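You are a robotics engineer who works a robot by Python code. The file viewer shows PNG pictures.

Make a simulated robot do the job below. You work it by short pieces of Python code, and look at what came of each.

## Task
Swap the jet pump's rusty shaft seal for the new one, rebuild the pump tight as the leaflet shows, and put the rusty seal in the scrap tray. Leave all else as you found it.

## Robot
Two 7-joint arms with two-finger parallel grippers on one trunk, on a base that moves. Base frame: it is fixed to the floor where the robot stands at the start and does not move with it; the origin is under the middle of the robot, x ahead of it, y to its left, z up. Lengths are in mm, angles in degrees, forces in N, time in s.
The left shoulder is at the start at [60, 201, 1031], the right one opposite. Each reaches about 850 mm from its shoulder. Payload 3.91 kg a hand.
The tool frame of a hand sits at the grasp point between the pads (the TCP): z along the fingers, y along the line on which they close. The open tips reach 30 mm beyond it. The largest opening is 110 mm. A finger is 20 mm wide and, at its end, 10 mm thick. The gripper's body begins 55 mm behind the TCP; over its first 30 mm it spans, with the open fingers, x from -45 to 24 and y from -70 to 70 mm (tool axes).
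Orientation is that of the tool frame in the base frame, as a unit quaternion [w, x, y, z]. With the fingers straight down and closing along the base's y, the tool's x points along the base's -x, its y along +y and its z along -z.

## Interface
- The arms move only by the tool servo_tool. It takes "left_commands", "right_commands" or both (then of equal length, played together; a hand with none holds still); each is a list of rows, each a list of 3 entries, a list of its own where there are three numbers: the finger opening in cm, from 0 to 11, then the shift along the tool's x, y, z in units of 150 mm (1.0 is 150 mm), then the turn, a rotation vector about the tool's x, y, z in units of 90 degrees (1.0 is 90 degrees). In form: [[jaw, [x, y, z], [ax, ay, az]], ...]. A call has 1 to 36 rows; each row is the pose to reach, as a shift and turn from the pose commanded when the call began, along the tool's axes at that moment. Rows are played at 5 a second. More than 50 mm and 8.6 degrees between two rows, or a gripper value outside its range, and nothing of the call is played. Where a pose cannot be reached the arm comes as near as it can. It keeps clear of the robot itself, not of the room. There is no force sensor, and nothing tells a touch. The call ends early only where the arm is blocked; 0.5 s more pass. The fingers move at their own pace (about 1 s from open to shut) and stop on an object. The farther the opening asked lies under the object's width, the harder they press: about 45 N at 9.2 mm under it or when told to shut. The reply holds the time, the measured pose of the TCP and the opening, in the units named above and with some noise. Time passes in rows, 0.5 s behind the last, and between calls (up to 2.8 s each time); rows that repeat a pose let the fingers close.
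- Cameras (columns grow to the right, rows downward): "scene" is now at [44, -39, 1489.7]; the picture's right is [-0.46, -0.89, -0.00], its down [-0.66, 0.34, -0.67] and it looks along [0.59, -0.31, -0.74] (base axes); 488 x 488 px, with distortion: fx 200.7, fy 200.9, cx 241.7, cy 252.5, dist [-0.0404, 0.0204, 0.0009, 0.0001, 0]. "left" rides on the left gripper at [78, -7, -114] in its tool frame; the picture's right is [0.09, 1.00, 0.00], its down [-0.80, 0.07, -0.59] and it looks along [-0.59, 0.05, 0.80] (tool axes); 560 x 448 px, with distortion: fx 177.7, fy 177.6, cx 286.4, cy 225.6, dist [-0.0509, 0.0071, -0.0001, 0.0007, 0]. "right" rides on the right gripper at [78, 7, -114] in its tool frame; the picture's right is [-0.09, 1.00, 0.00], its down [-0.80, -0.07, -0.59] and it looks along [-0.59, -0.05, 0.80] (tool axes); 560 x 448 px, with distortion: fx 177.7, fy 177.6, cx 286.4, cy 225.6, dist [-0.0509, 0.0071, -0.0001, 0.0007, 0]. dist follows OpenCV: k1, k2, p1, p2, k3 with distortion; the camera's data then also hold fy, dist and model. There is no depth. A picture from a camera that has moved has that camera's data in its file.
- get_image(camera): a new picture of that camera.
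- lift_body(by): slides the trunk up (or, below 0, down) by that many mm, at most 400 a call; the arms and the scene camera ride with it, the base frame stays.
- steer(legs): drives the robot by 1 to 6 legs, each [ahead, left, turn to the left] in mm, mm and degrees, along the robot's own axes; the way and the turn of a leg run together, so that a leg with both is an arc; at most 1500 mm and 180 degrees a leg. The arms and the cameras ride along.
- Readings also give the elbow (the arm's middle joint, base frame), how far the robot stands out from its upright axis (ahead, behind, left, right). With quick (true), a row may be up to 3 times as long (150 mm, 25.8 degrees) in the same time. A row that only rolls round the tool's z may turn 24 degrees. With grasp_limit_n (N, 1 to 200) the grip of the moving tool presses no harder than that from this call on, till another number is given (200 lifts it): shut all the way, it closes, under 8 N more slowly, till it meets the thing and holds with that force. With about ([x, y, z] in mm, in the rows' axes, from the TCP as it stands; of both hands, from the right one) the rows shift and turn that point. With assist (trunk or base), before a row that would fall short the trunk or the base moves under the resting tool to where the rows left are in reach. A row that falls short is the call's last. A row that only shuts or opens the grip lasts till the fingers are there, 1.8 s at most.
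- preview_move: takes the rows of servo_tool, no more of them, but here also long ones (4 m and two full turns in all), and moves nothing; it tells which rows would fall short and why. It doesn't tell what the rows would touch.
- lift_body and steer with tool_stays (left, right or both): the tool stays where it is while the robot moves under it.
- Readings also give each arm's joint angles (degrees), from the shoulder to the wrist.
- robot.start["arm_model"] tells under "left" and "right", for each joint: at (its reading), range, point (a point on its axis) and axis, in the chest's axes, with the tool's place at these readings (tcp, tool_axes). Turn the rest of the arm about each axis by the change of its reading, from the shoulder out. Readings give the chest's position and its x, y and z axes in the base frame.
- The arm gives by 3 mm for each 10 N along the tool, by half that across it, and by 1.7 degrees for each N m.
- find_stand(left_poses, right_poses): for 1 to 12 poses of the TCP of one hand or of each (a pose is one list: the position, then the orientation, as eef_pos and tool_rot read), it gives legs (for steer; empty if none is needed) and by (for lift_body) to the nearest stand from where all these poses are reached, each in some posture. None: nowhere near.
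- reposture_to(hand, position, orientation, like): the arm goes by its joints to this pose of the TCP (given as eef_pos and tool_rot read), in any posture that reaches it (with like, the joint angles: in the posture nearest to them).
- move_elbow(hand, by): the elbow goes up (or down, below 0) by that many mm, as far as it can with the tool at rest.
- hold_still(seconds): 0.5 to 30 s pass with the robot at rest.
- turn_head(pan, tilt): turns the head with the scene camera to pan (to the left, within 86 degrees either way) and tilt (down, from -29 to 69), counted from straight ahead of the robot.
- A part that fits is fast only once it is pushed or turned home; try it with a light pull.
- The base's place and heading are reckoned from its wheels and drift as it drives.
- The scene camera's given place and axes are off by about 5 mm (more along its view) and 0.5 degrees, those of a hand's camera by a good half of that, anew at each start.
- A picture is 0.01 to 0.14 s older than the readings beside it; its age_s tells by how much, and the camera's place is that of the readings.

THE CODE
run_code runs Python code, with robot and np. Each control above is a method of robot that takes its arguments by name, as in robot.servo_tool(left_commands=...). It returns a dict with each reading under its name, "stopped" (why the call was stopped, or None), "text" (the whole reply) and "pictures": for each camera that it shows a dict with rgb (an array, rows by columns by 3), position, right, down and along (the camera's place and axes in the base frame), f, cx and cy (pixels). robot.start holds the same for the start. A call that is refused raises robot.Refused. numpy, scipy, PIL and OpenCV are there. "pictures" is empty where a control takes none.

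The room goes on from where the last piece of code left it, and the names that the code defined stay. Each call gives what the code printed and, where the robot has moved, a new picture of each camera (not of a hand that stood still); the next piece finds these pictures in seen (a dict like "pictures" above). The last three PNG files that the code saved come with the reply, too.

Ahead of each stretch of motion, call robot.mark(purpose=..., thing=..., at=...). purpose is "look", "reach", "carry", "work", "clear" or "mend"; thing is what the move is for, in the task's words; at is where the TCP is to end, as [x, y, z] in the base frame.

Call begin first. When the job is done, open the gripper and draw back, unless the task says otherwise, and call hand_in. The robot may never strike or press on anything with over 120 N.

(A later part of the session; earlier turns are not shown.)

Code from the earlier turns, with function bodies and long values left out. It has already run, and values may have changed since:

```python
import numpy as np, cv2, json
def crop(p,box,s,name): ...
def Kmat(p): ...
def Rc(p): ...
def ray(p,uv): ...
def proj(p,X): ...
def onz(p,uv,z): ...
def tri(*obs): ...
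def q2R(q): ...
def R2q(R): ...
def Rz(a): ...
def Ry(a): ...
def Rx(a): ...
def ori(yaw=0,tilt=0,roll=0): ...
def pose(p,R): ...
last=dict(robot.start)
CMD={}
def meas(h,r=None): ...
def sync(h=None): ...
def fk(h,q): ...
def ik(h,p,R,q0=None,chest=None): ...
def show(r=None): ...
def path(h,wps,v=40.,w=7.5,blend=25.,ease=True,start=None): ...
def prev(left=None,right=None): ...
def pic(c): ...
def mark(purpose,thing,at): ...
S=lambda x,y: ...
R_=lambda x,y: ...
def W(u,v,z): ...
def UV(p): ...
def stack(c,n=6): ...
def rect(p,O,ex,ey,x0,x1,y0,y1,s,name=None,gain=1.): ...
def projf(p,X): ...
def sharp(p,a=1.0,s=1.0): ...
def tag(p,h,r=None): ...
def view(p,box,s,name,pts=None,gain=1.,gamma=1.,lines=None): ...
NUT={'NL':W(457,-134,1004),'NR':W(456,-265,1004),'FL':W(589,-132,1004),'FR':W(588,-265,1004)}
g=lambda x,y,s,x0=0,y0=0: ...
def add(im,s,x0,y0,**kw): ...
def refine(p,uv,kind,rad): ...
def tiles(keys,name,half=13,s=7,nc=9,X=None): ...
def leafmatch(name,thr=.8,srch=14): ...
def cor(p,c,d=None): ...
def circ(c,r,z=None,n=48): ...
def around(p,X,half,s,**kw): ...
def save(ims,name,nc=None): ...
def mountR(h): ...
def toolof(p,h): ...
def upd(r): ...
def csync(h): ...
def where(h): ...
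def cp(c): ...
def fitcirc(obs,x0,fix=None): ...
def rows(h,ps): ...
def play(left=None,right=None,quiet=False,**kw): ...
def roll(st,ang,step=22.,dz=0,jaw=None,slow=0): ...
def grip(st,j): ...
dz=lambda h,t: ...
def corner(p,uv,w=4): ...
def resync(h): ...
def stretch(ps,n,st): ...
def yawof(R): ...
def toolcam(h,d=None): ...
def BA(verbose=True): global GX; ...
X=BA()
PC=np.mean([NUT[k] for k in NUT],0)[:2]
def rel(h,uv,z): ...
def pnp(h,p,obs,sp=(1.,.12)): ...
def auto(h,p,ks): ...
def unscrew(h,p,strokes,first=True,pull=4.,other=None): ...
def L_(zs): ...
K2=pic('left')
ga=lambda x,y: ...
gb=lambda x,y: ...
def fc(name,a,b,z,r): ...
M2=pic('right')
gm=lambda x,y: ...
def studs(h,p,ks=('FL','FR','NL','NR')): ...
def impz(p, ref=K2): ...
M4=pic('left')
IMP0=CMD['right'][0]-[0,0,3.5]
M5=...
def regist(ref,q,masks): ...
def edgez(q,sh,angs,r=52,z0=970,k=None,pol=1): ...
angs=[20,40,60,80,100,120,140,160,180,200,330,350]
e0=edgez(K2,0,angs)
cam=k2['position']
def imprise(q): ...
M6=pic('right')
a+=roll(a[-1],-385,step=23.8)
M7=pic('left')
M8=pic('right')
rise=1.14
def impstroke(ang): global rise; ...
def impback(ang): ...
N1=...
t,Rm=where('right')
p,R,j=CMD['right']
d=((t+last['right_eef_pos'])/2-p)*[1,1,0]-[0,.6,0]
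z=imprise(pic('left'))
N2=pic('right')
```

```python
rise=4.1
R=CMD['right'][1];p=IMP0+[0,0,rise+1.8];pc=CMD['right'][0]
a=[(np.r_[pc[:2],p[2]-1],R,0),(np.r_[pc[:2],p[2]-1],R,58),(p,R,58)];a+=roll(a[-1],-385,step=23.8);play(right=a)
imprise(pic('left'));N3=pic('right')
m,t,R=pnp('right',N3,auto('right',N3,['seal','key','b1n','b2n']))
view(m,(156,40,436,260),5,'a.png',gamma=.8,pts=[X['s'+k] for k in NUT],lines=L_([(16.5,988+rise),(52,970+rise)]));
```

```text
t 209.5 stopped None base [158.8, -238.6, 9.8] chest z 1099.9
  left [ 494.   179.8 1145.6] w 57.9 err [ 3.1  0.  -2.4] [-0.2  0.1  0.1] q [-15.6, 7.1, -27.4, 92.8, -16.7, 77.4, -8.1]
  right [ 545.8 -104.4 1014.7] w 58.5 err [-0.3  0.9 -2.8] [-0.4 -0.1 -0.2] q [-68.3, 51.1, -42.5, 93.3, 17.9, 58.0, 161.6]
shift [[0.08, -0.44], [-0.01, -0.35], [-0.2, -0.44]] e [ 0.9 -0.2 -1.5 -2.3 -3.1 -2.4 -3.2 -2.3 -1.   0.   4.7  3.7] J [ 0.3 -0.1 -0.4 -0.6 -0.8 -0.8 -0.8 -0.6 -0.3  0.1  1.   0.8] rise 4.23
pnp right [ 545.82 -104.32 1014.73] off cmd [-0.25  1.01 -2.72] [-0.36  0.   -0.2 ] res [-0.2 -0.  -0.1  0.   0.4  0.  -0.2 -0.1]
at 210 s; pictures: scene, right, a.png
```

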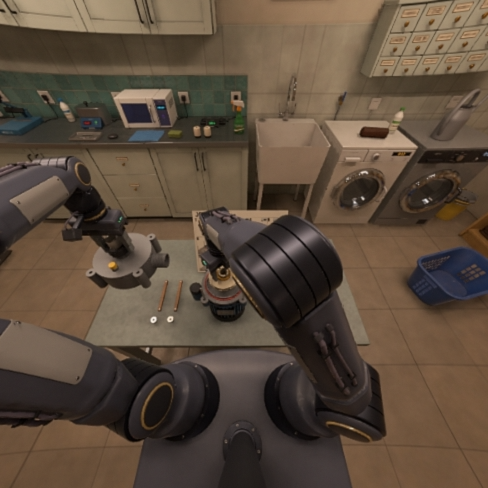

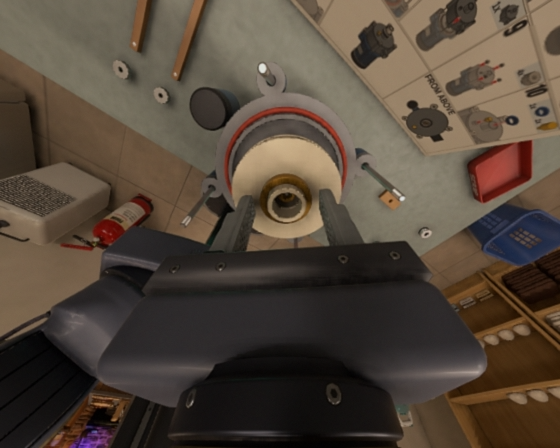

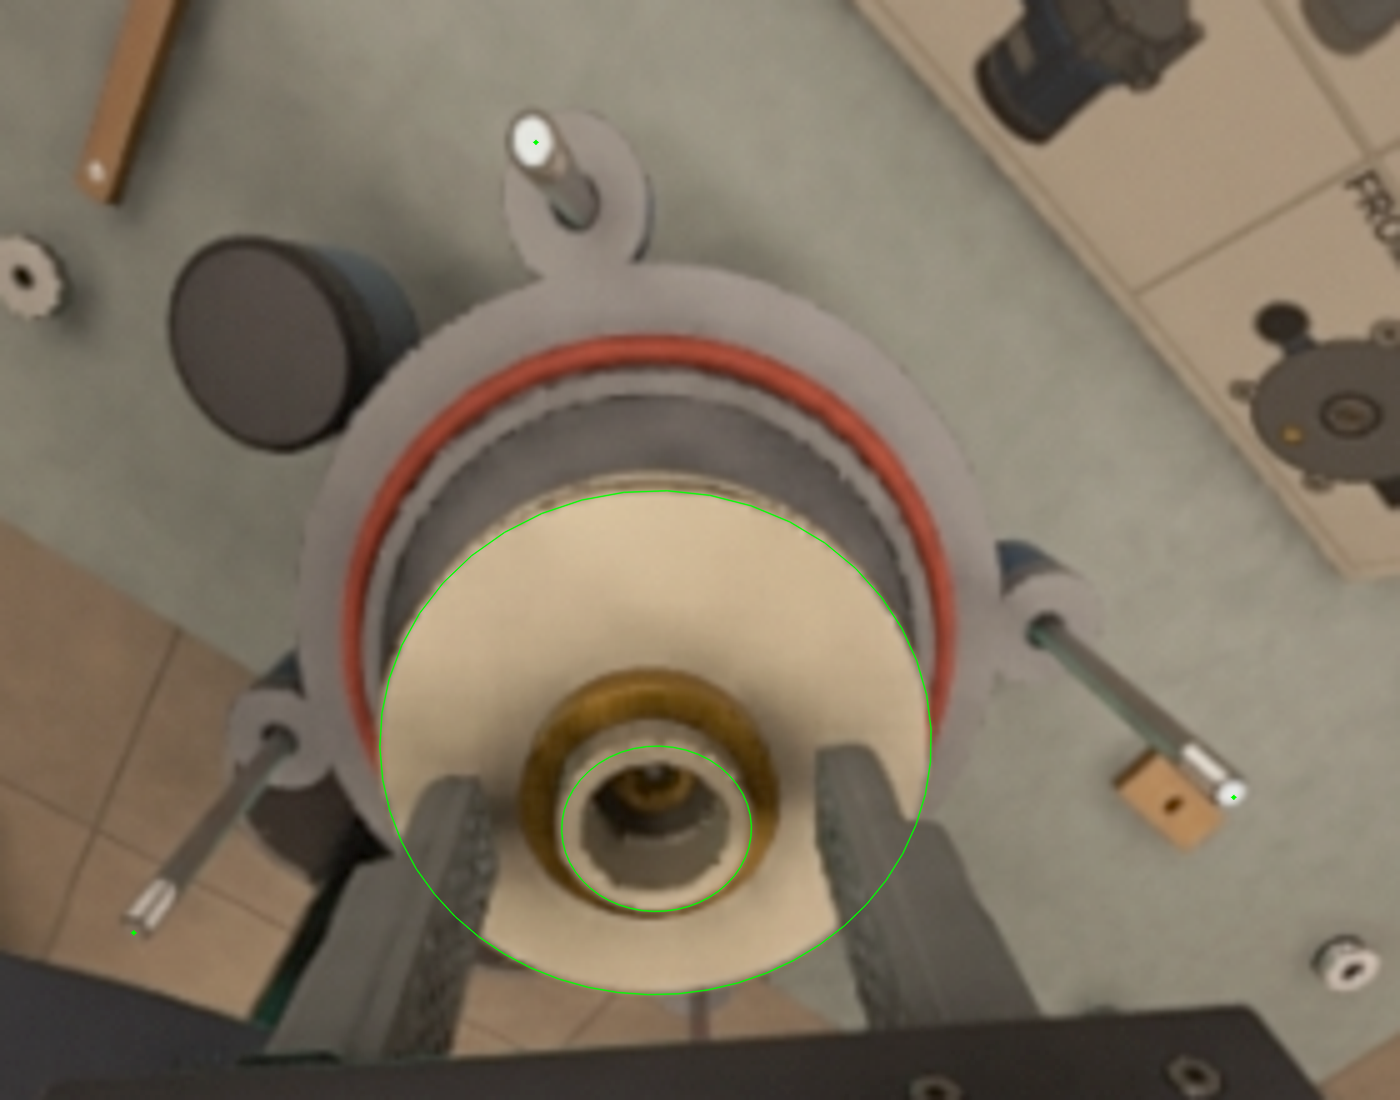

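```python
p,R,j=CMD['right'];p=p+[0,0,2.2]
a=[(p,R,58),(p,R,58),(p,R,0),(p+[0,0,4],R,0)];a+=roll(a[-1],188,step=23.5);r=play(right=a);where('right')
N4=pic('left');z=imprise(N4);N5=pic('right')
save([view(E,(246,160,326,240),9,None,gamma=.6) for E in(N3,N5)],'a.png')
```

```text
t 213.0 stopped None base [158.8, -238.5, 9.8] chest z 1099.9
  left [ 494.   180.  1145.6] w 57.9 err [ 3.1  0.2 -2.4] [-0.2  0.1  0.1] q [-15.6, 7.0, -27.4, 92.8, -16.7, 77.4, -8.1]
  right [ 545.6 -104.3 1018.9] w 32.5 err [-0.5  1.  -4.8] [-0.2  0.1  0.3] q [-37.3, 42.5, 3.9, 93.2, -20.9, 59.1, 3.3]
at right [ 545.45 -104.51 1018.38] off cmd [-0.62  0.83 -5.28] [-0.03 -0.07  0.29]
shift [[-0.12, -0.52], [-0.14, -0.36], [-0.44, -0.55]] e [ 1.  -0.4 -2.1 -1.2 -3.4 -3.8 -3.9 -2.7 -1.3  0.3  5.2  4.2] J [ 0.3 -0.1 -0.4 -0.6 -0.8 -0.8 -0.8 -0.6 -0.3  0.1  1.   0.8] rise 4.86
at 213 s; pictures: scene, right, a.png
```

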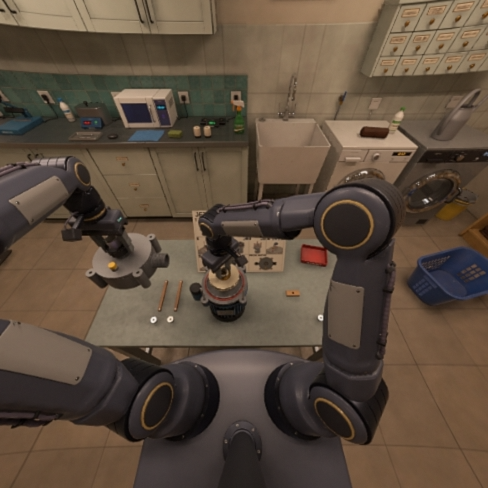

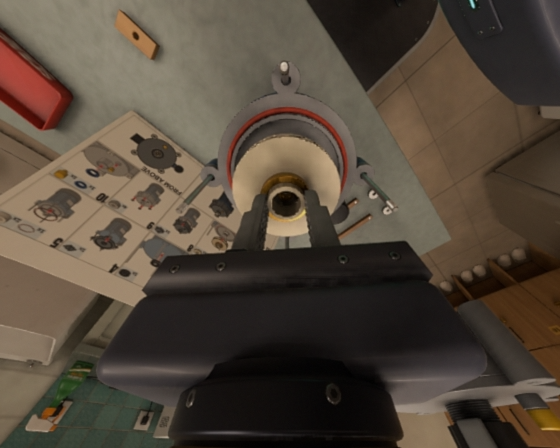

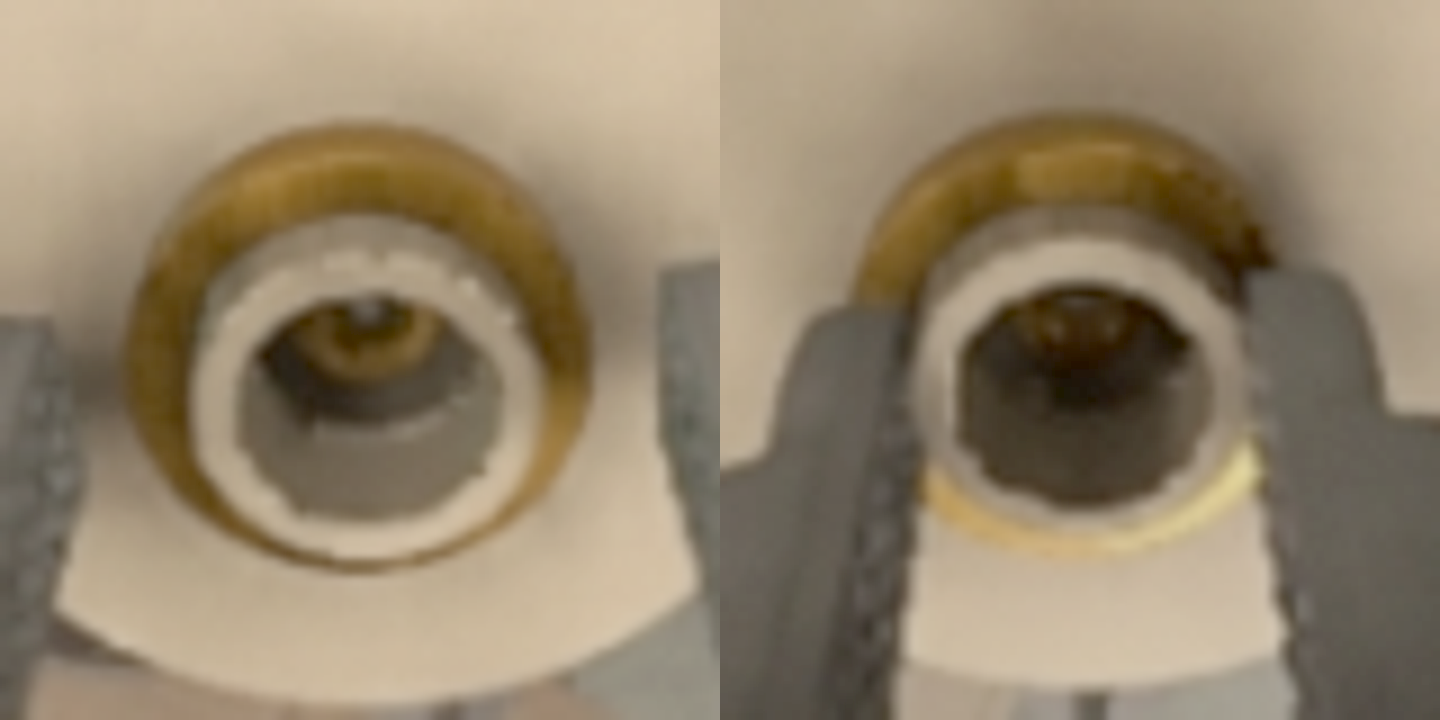

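```python
r=play(right=roll(CMD['right'],188,step=23.5));where('right')
N6=pic('left');z=imprise(N6);N7=pic('right')
save([view(E,(246,160,326,240),9,None,gamma=.6) for E in(N5,N7)],'a.png')
```

```text
t 215.1 stopped None base [158.8, -238.6, 9.8] chest z 1099.9
  left [ 494.2  179.7 1145.5] w 57.9 err [ 3.3 -0.1 -2.5] [-0.2  0.1  0.1] q [-15.5, 7.0, -27.4, 92.8, -16.7, 77.4, -8.1]
  right [ 545.  -105.  1019.7] w 32.5 err [-1.1  0.3 -4. ] [-0.3 -0.1  0.2] q [-11.6, 50.8, 43.6, 93.1, -49.0, 72.5, -164.4]
at right [ 545.05 -103.47 1019.72] off cmd [-1.02  1.87 -3.94] [-0.31 -0.18  0.13]
shift [[-0.03, -0.5], [-0.04, -0.42], [-0.3, -0.56]] e [ 1.9 -1.  -3.8 -2.5 -2.5 -1.4 -4.8 -4.7 -2.5  0.1  6.7  6.2] J [ 0.3 -0.1 -0.4 -0.6 -0.8 -0.8 -0.8 -0.6 -0.3  0.1  1.   0.8] rise 6.57
at 215 s; pictures: scene, right, a.png
```

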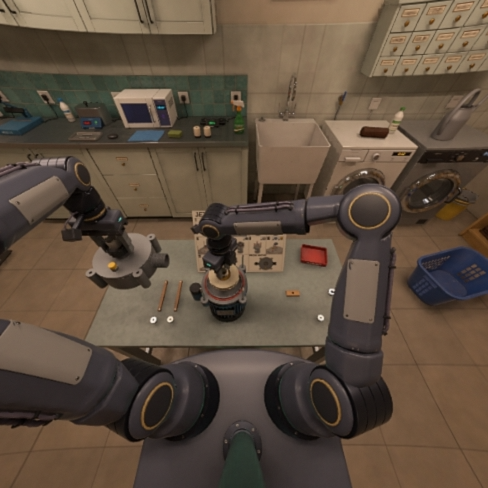

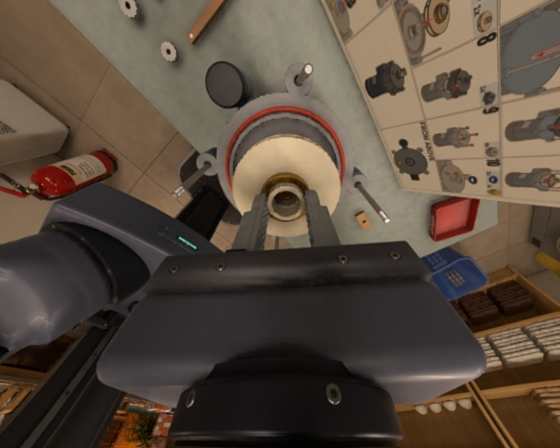

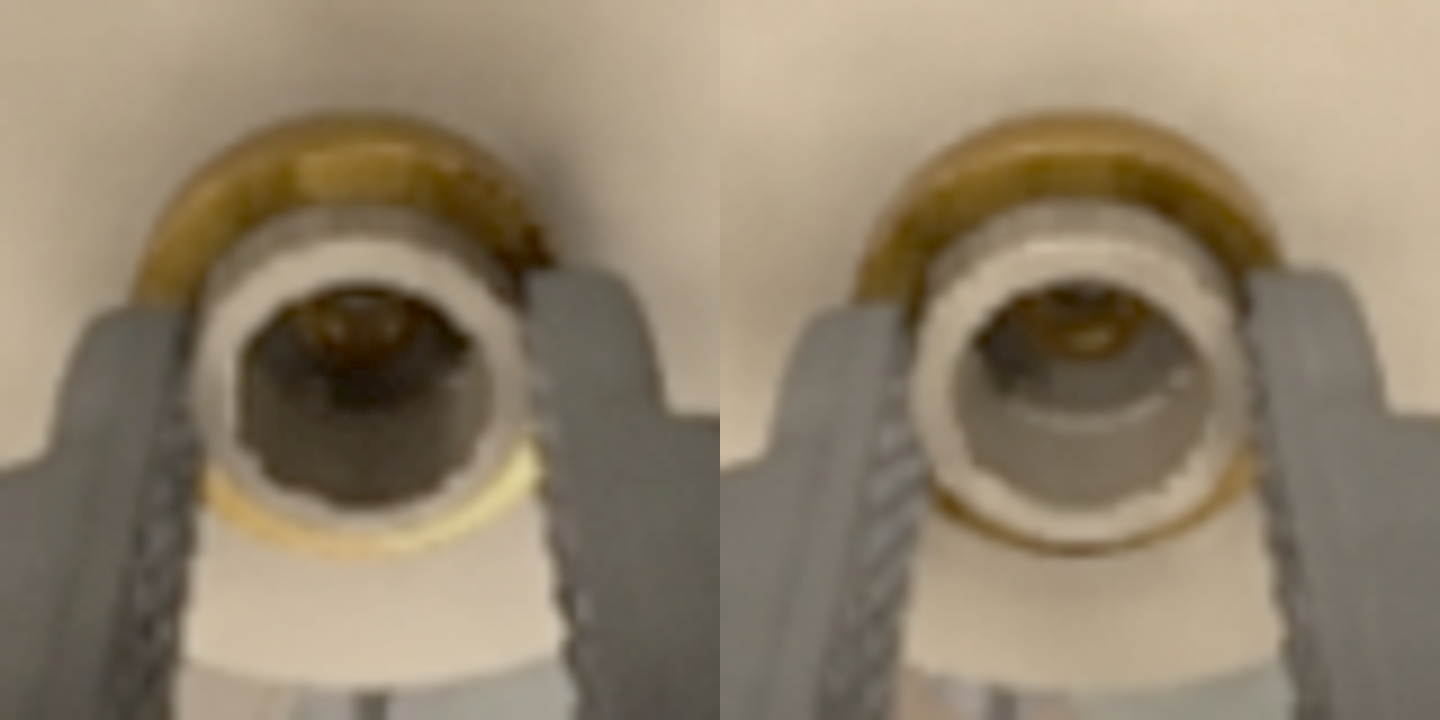

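```python
def imprise(q,z0=0,v=False):
    sh=regist(K2,q,[(140,88,172,116),(146,130,172,160),(60,84,92,104)]);e=edgez(q,sh.mean(0),angs,z0=970+z0)-e0
    J=np.array([np.dot(np.r_[PC+52*np.array([np.cos(a),np.sin(a)])]-cam[:2],[np.cos(a),np.sin(a)])/(cam[2]-970) for a in np.radians(angs)])
    ok=np.abs(e-J*np.median(e[np.abs(J)>.5]/J[np.abs(J)>.5]))<.8
    z=z0+(J[ok]@e[ok])/(J[ok]@J[ok]);print('rise',round(z,2),e.round(1) if v else '');return z
p,R,j=CMD['right']
r=play(right=[(p+[0,0,2.5],R,0),(p+[0,0,5],R,0)]);where('right')
N8=pic('left');imprise(N8,9,True);N9=pic('right')
save([view(E,(246,160,326,240),9,None,gamma=.6) for E in(N7,N9)],'a.png')
save([view(E,(55,80,185,205),6,None) for E in(N6,N8)],'b.png')
```

```text
t 215.8 stopped None base [158.8, -238.5, 9.8] chest z 1099.9
  left [ 494.1  179.7 1145.6] w 57.9 err [ 3.2 -0.1 -2.4] [-0.2  0.1  0.1] q [-15.5, 7.0, -27.4, 92.8, -16.7, 77.4, -8.1]
  right [ 544.5 -107.  1024.2] w 32.5 err [-1.6 -1.7 -4.5] [-0.3 -0.2 -0. ] q [-11.6, 50.3, 43.8, 92.9, -48.5, 72.9, -164.4]
at right [ 545.89 -105.3  1024.96] off cmd [-0.18  0.03 -3.7 ] [-0.28 -0.06 -0.06]
rise 11.77 [ 0.3 -0.5 -1.5 -2.  -2.4 -2.  -1.8 -0.8 -0.7  0.8  4.1  2.3]
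at 216 s; pictures: scene, right, a.png, b.png
```

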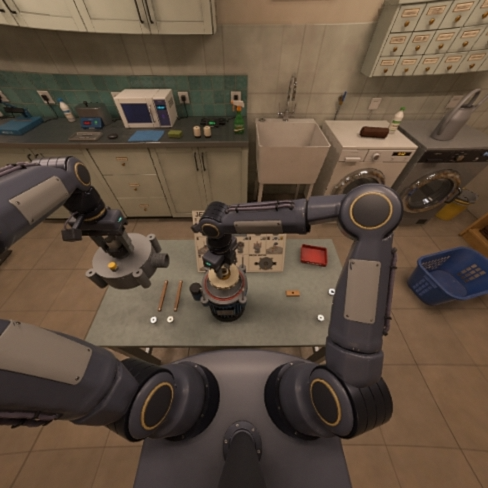

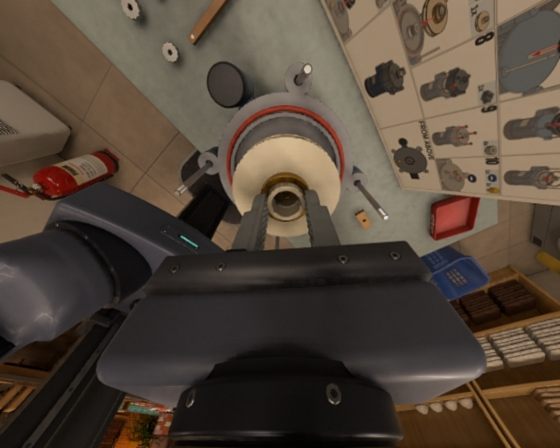

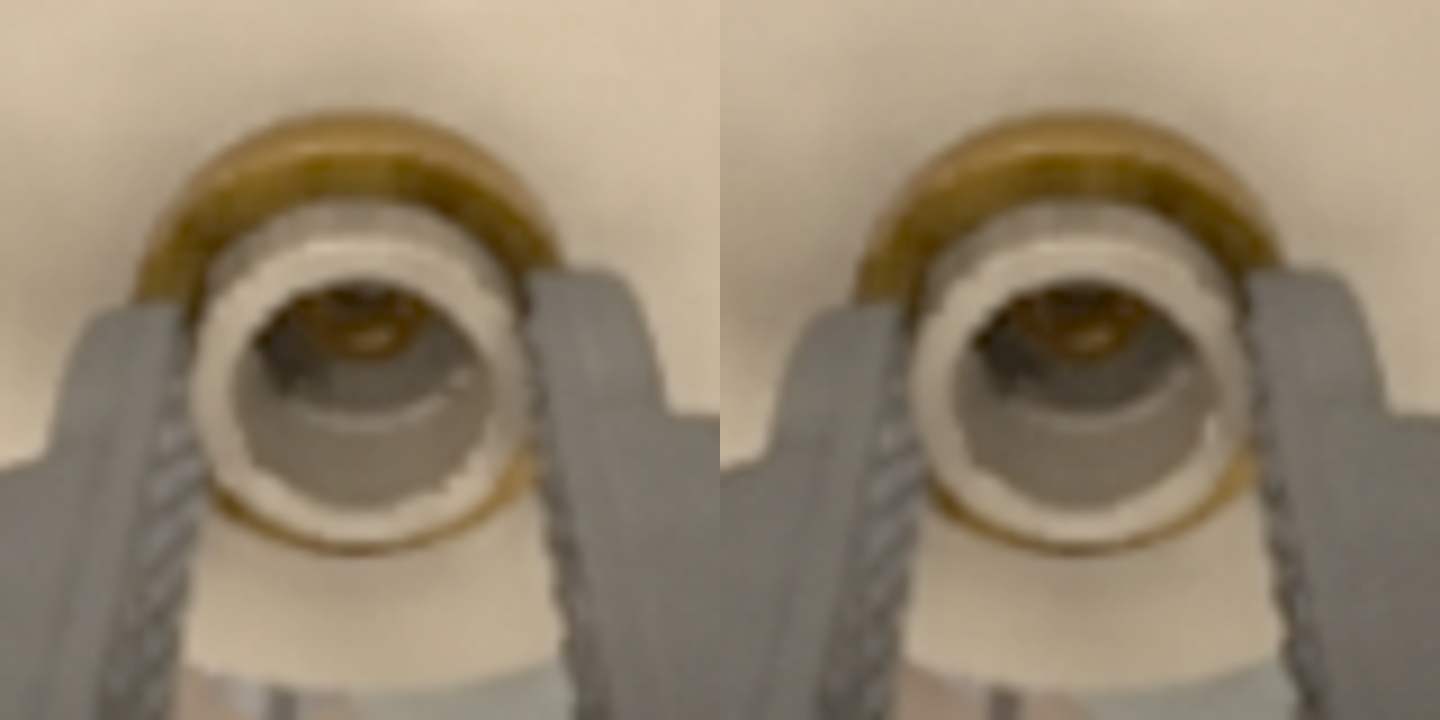

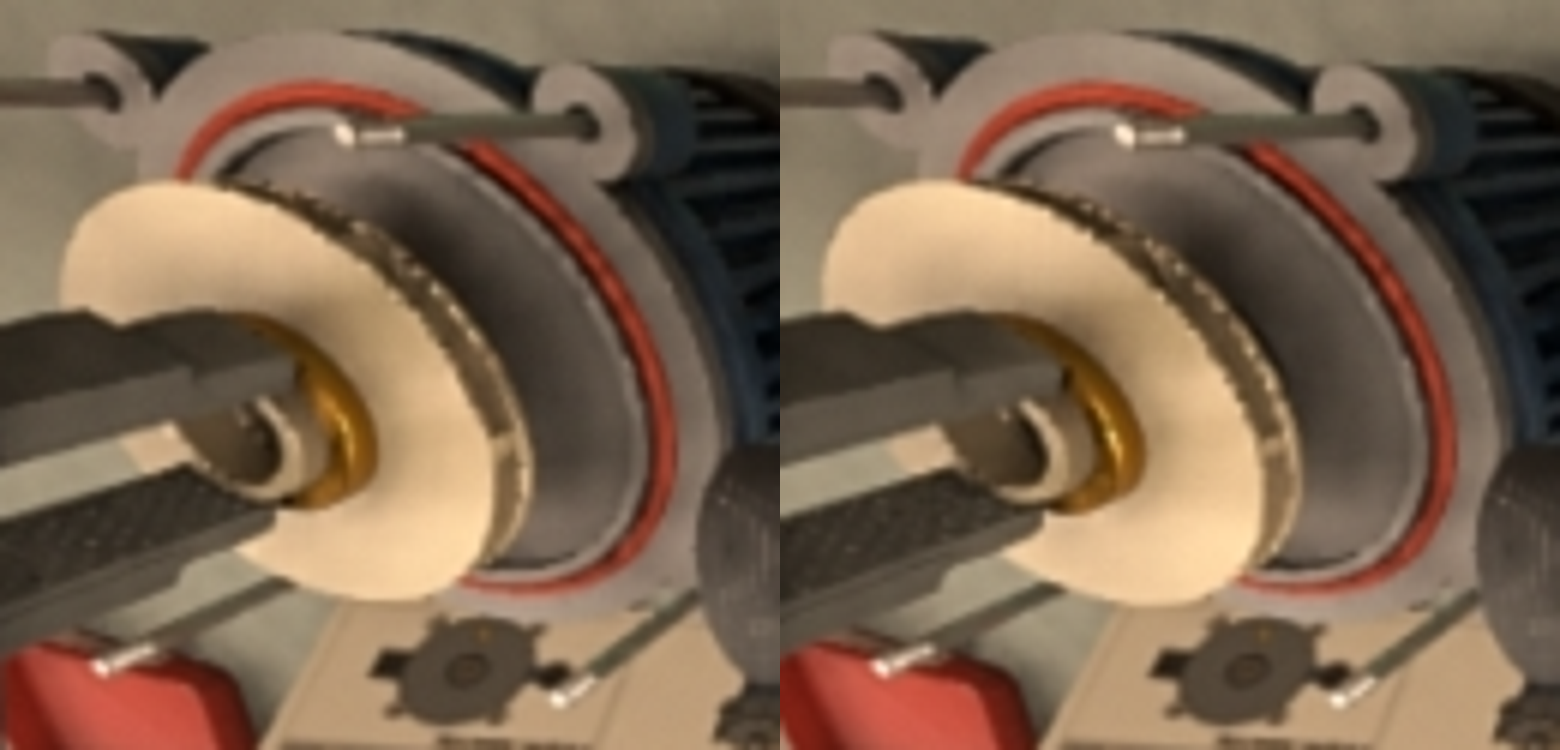

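```python
p,R,j=CMD['right'];y=yawof(R)%360;print(y)
CMD['right'][0]=np.array([545.3,-105.6,1024.6]);p=CMD['right'][0]
IMPSPOT=W(470,-445,720)
mark('carry','impeller',IMPSPOT+[0,0,60])
Rr=path('right',[(p+[0,0,25],R,0),(p+[0,0,72],ori(y-14),0),(W(490,-420,1085),ori(y-70),0)],v=[10,22,36],w=8.1,blend=22)
prev(right=Rr);play(right=Rr);where('right')
O1=pic('left');O2=pic('right');O3=pic('scene')
view(O1,(55,80,185,205),9,'a.png',gamma=.8);view(O3,(180,240,330,330),8,'b.png',gamma=.7);
```

```text
247.99789984960552
every row is in reach
t 218.9 stopped None base [158.8, -238.5, 9.8] chest z 1100.9
  left [ 494.2  180.7 1144.8] w 57.9 err [ 3.3  0.9 -3.2] [-0.2  0.1  0.1] q [-15.5, 7.1, -27.4, 92.8, -16.6, 77.4, -8.2]
  right [ 557.9 -326.7 1086.6] w 32.5 err [ 1.3 -0.1  1.6] [-0.2  0.   0.2] q [13.1, 13.9, 36.6, 110.6, -28.9, 69.2, -131.9]
at right [ 557.28 -325.73 1086.38] off cmd [0.65 0.86 1.38] [-0.23 -0.06  0.22]
at 219 s; pictures: scene, right, a.png, b.png
```

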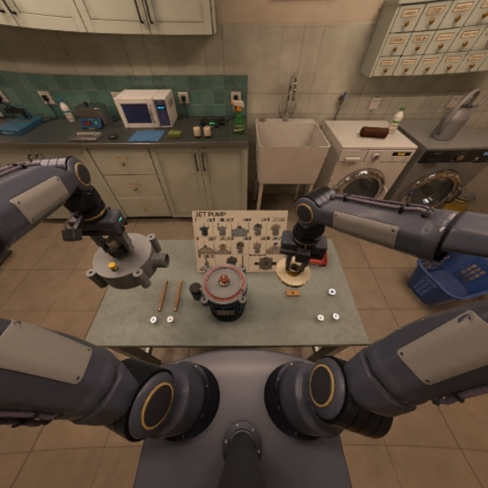

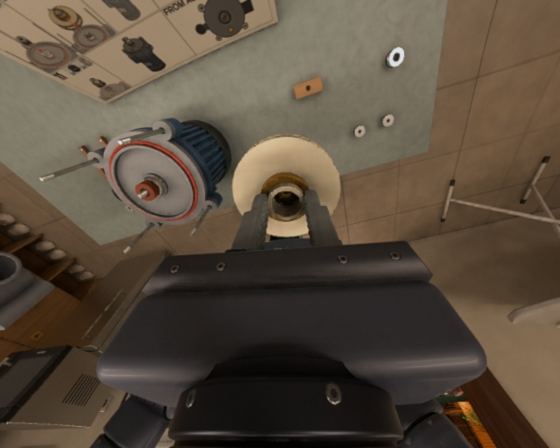

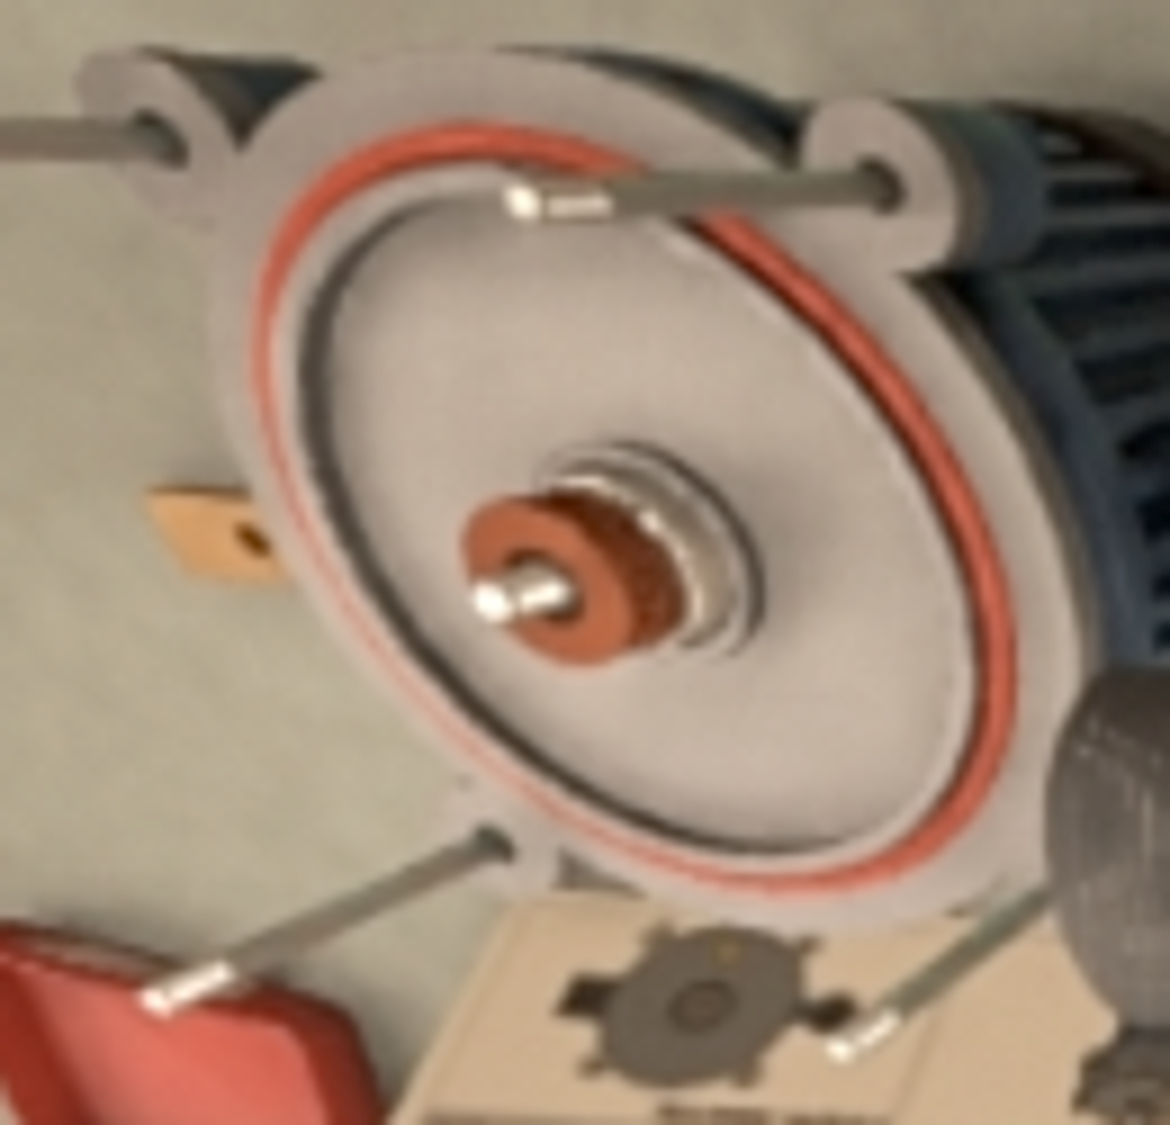

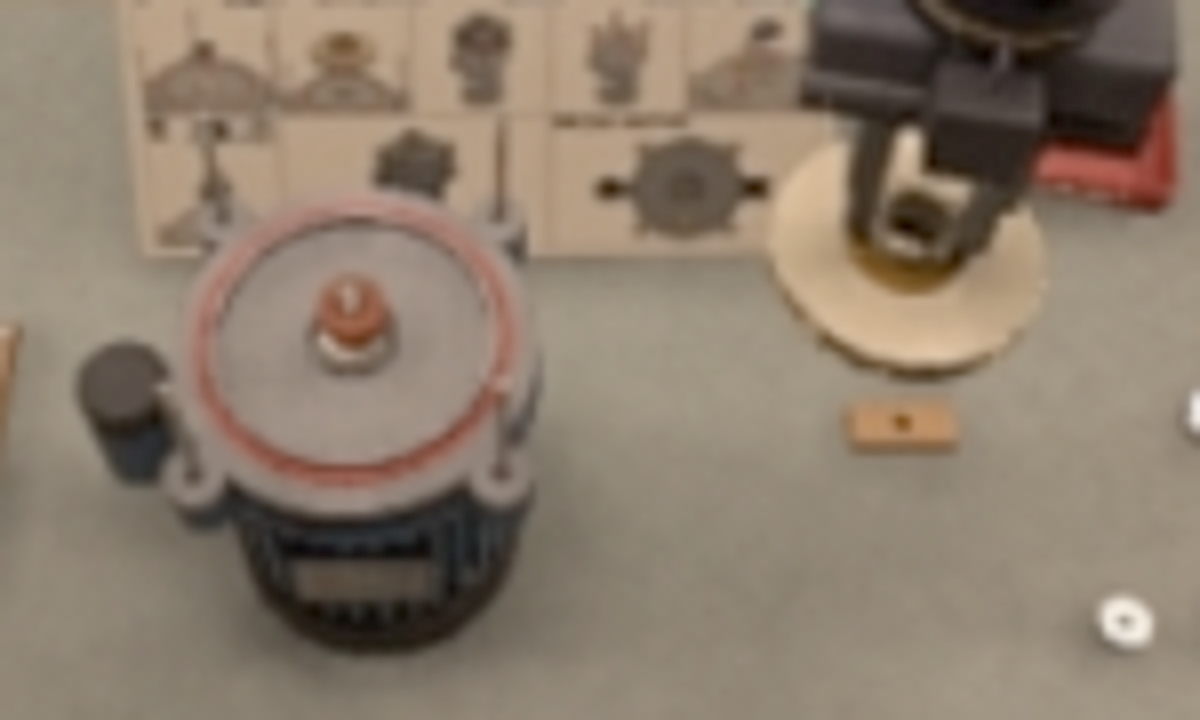

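```python
o1,_,_=pnp('left',O1,[('sNL',ga(520,201)),('sFR',ga(155,998)),('sFL',ga(840,1047))]+auto('left',O1,['seal','key']))
view(O2,(125,165,185,215),20,'a.png',gamma=.8)
view(O1,(98,120,148,165),22,'b.png',gamma=.8)
o2,_,_=pnp('right',O2,[('sFR',refine(O2,(122,142),'spot',3)),('sFL',refine(O2,(41,179),'spot',3))]+auto('right',O2,['seal','key']))
```

```text
pnp left [ 494.57  178.51 1146.82] off cmd [ 3.64 -1.27 -1.18] [-0.13  0.06 -0.  ] res [-0.  -0.1 -0.3  0.2  0.1  0.1  0.1 -0.1  0.3 -0.1]
pnp right [ 557.58 -326.76 1087.25] off cmd [ 0.95 -0.17  2.25] [-0.12 -0.   -0.02] res [ 0.3 -0.1 -0.4  0.1 -0.2  0.1  0.5 -0.1]
at 219 s; pictures: a.png, b.png
```

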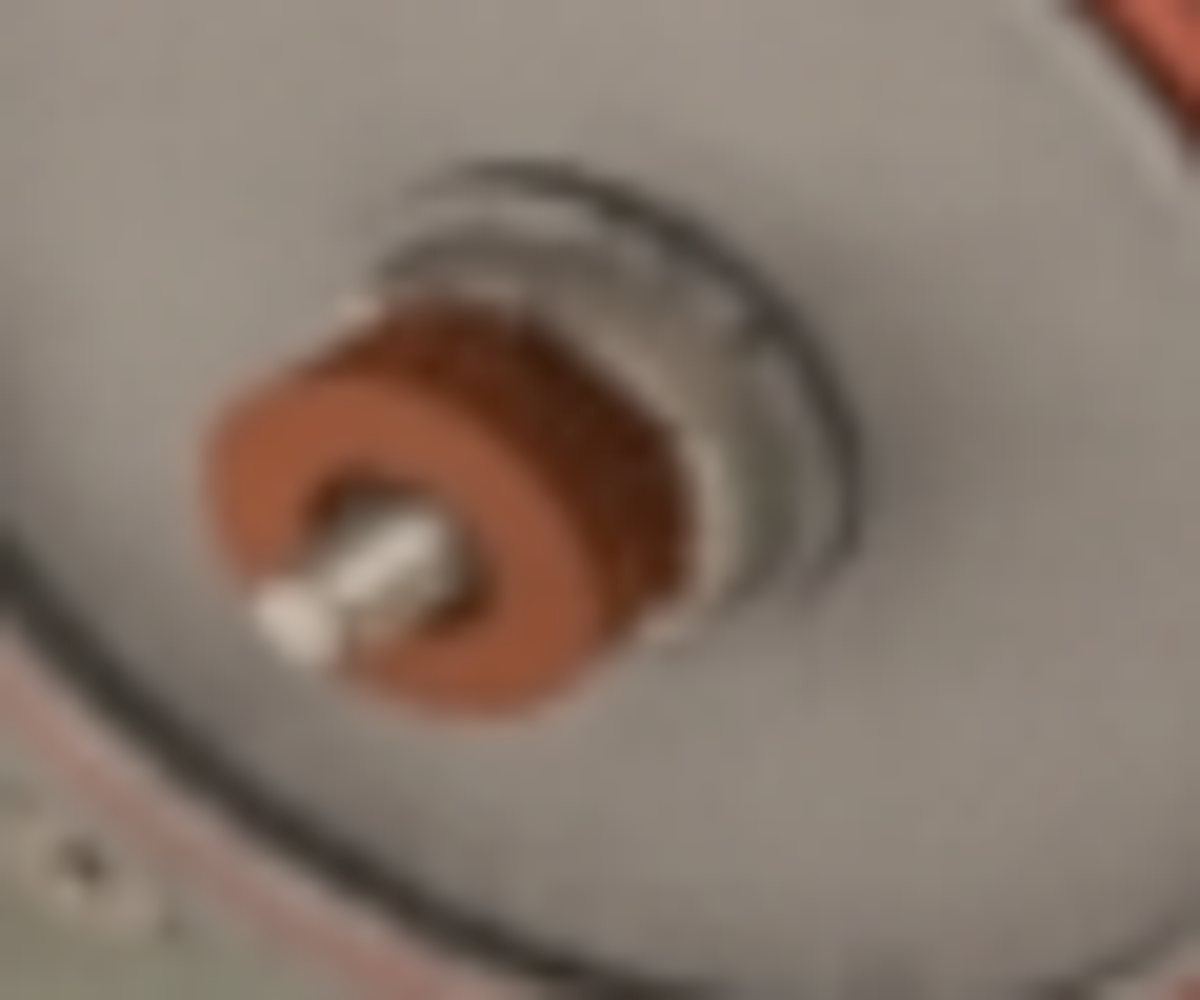

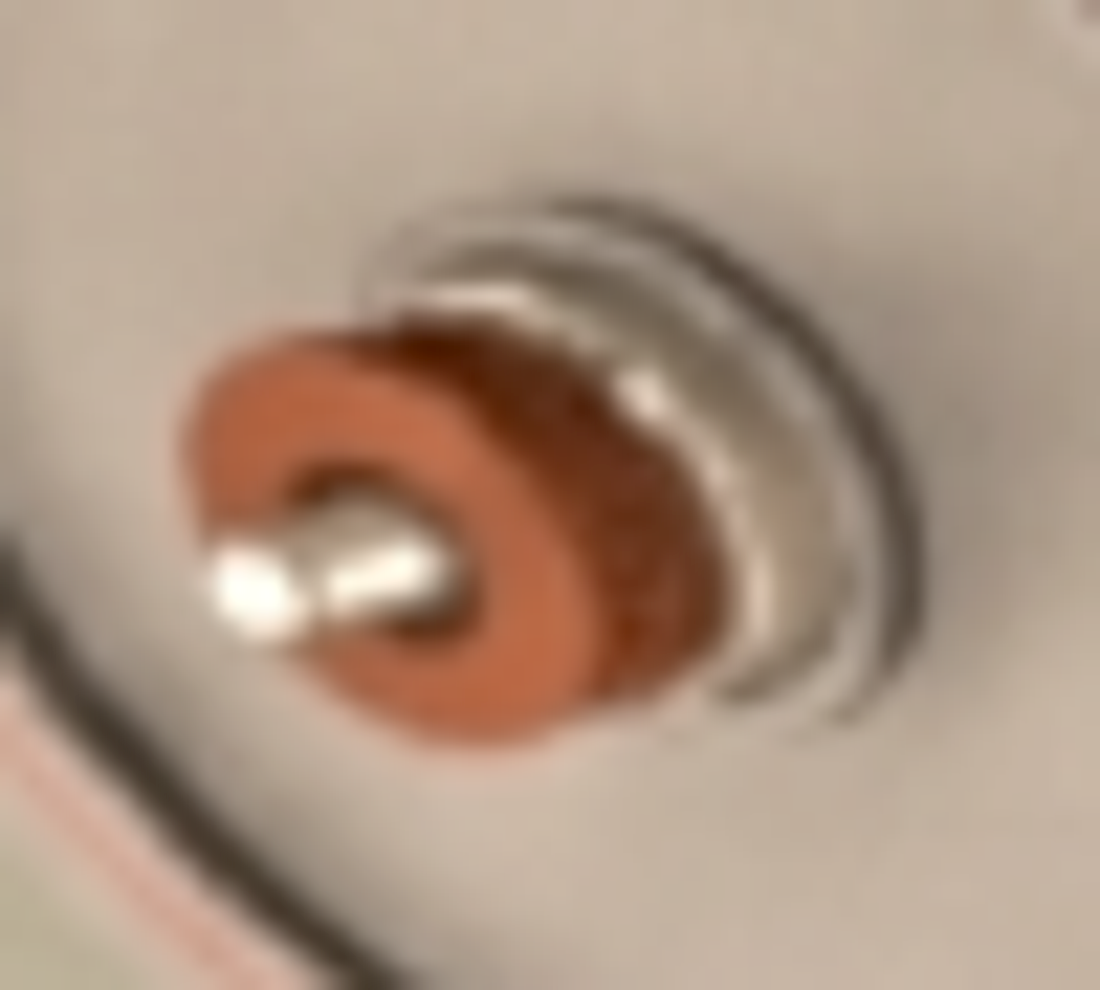

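```python
gl=lambda x,y:g(x,y,22,98,120);gr=lambda x,y:g(x,y,20,125,165)
print('shaft tip',tri((o1,gl(262,590)),(o2,gr(297,622))))
print('seal top c',tri((o1,gl(395,545)),(o2,gr(402,550))))
def fc2(name,a,b,z,r):
    ob=[(o1,gl(*u)) for u in a]+[(o2,gr(*u)) for u in b];x,f=fitcirc(ob,[*PC,z,r],fix=PC);print(name,x[2:],np.abs(f).max().round(1))
fc2('seal top',[(182,440),(300,338),(500,440),(605,630),(480,750),(300,665)],[(202,470),(340,372),(530,480),(605,620),(480,722),(350,680)],950,14)
fc2('hole',[(283,505),(345,463),(487,600),(430,642)],[(305,515),(360,468),(497,590),(445,635)],950,6)
fc2('seal bottom',[(460,312),(620,390),(737,590),(690,680)],[(450,298),(600,365),(698,520),(680,590)],935,14)
fc2('seat top',[(480,280),(660,385),(780,580)],[(470,280),(660,385),(735,530)],935,16)
fc2('seat bottom',[(500,238),(730,350),(860,580)],[(490,225),(690,290),(805,490)],928,16)
```

```text
shaft tip (array([ 546.4, -104.4,  964.9]), [0.1, 0.1])
seal top c (array([ 546.1, -104.2,  952.1]), [0.2, 0.2])
seal top [952.37  14.89] 1.3
hole [952.83   7.02] 0.7
seal bottom [937.7   14.52] 1.5
seat top [936.35  16.41] 2.1
seat bottom [928.05  17.68] 1.5
at 219 s; pictures: none, as the robot has not moved
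```

```python
SH=np.array([546.3,-104.5]);X['shaft']=np.r_[SH,965.]
y=yawof(CMD['right'][1])%360
Rr=path('right',[(W(475,-445,980),ori(y-25),0),(IMPSPOT+[0,0,78],ori(y-68),0),(IMPSPOT+[0,0,56],ori(y-68),0)],v=[36,38,7],w=8.1,blend=25)
prev(right=Rr);play(right=Rr);where('right')
O4=pic('right');O5=pic('scene')
save([view(E,(206,120,366,260),5,None,gamma=.6) for E in(O2,O4)],'a.png')
```

```text
every row is in reach
t 222.3 stopped None base [158.8, -238.6, 9.8] chest z 1100.8
  left [ 494.1  180.9 1144.8] w 57.9 err [ 3.2  1.1 -3.2] [-0.2  0.1  0.1] q [-15.5, 7.0, -27.4, 92.8, -16.7, 77.4, -8.2]
  right [ 543.2 -356.3  779.2] w 32.5 err [ 1.8 -1.6  3.2] [-0.2  0.1  0.4] q [-5.9, 55.4, -12.0, 121.3, -70.9, 11.0, -30.5]
at right [ 544.03 -354.87  779.38] off cmd [ 2.65 -0.14  3.38] [-0.06  0.16  0.18]
at 222 s; pictures: scene, right, a.png
```

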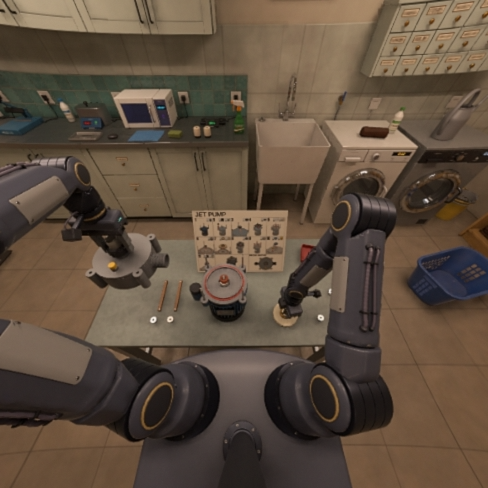

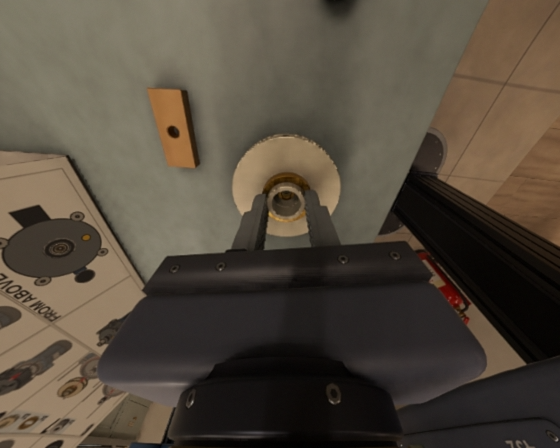

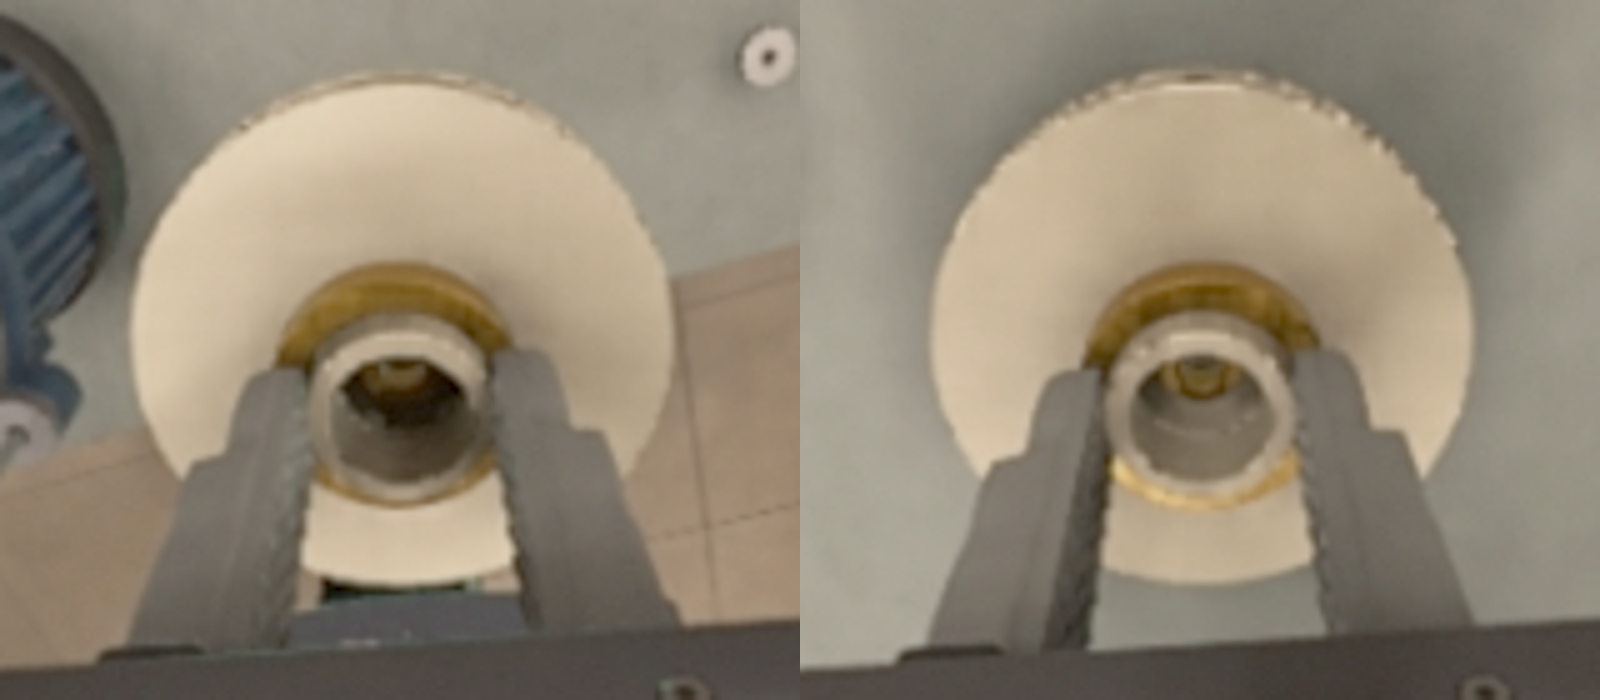

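```python
IMPSPOT=np.array([543.6,-355.6,720.])
p,R,j=CMD['right'];y=yawof(R)%360;print(y)
off=np.array([1.2,-.5,1.8])
a=[(p+[0,0,1.5],R,50)]*3
Rr=a+path('right',[(p+[0,0,60],R,50),(W(490,-385,1055),ori(y-5),46),(np.r_[SH,1062]-off,ori(100),46),(np.r_[SH,1008]-off,ori(100),46)],v=[25,45,42,25],blend=35,start=a[-1])
mark('reach','rusty shaft seal',np.r_[SH,968.5])
prev(right=Rr);play(right=Rr)
Q1=pic('right');q1,t,R=pnp('right',Q1,studs('right',Q1)+auto('right',Q1,['seal','key']))
view(q1,(146,60,426,260),5,'a.png',gamma=.8,pts=[X['s'+k] for k in NUT]+[X['shaft']],lines=[circ(X['shaft'],14.9,952.3)]);
```

```text
109.9978998496055
every row is in reach
t 226.6 stopped None base [158.8, -238.6, 9.8] chest z 1101.4
  left [ 494.1  180.5 1145.4] w 57.9 err [ 3.2  0.7 -2.6] [-0.2  0.1  0.1] q [-15.6, 7.0, -27.4, 92.8, -16.7, 77.5, -8.1]
  right [ 546.4 -104.9 1007.3] w 45.7 err [ 1.3 -0.9  1.1] [-0.4 -0.1  0.1] q [-25.3, 45.6, 21.2, 93.5, -34.4, 62.4, -26.4]
pnp right [ 546.51 -103.94 1008.29] off cmd [1.41 0.06 2.09] [-0.21 -0.1  -0.16] res [-0.1 -0.4  0.1  0.4]
at 227 s; pictures: scene, right, a.png
```

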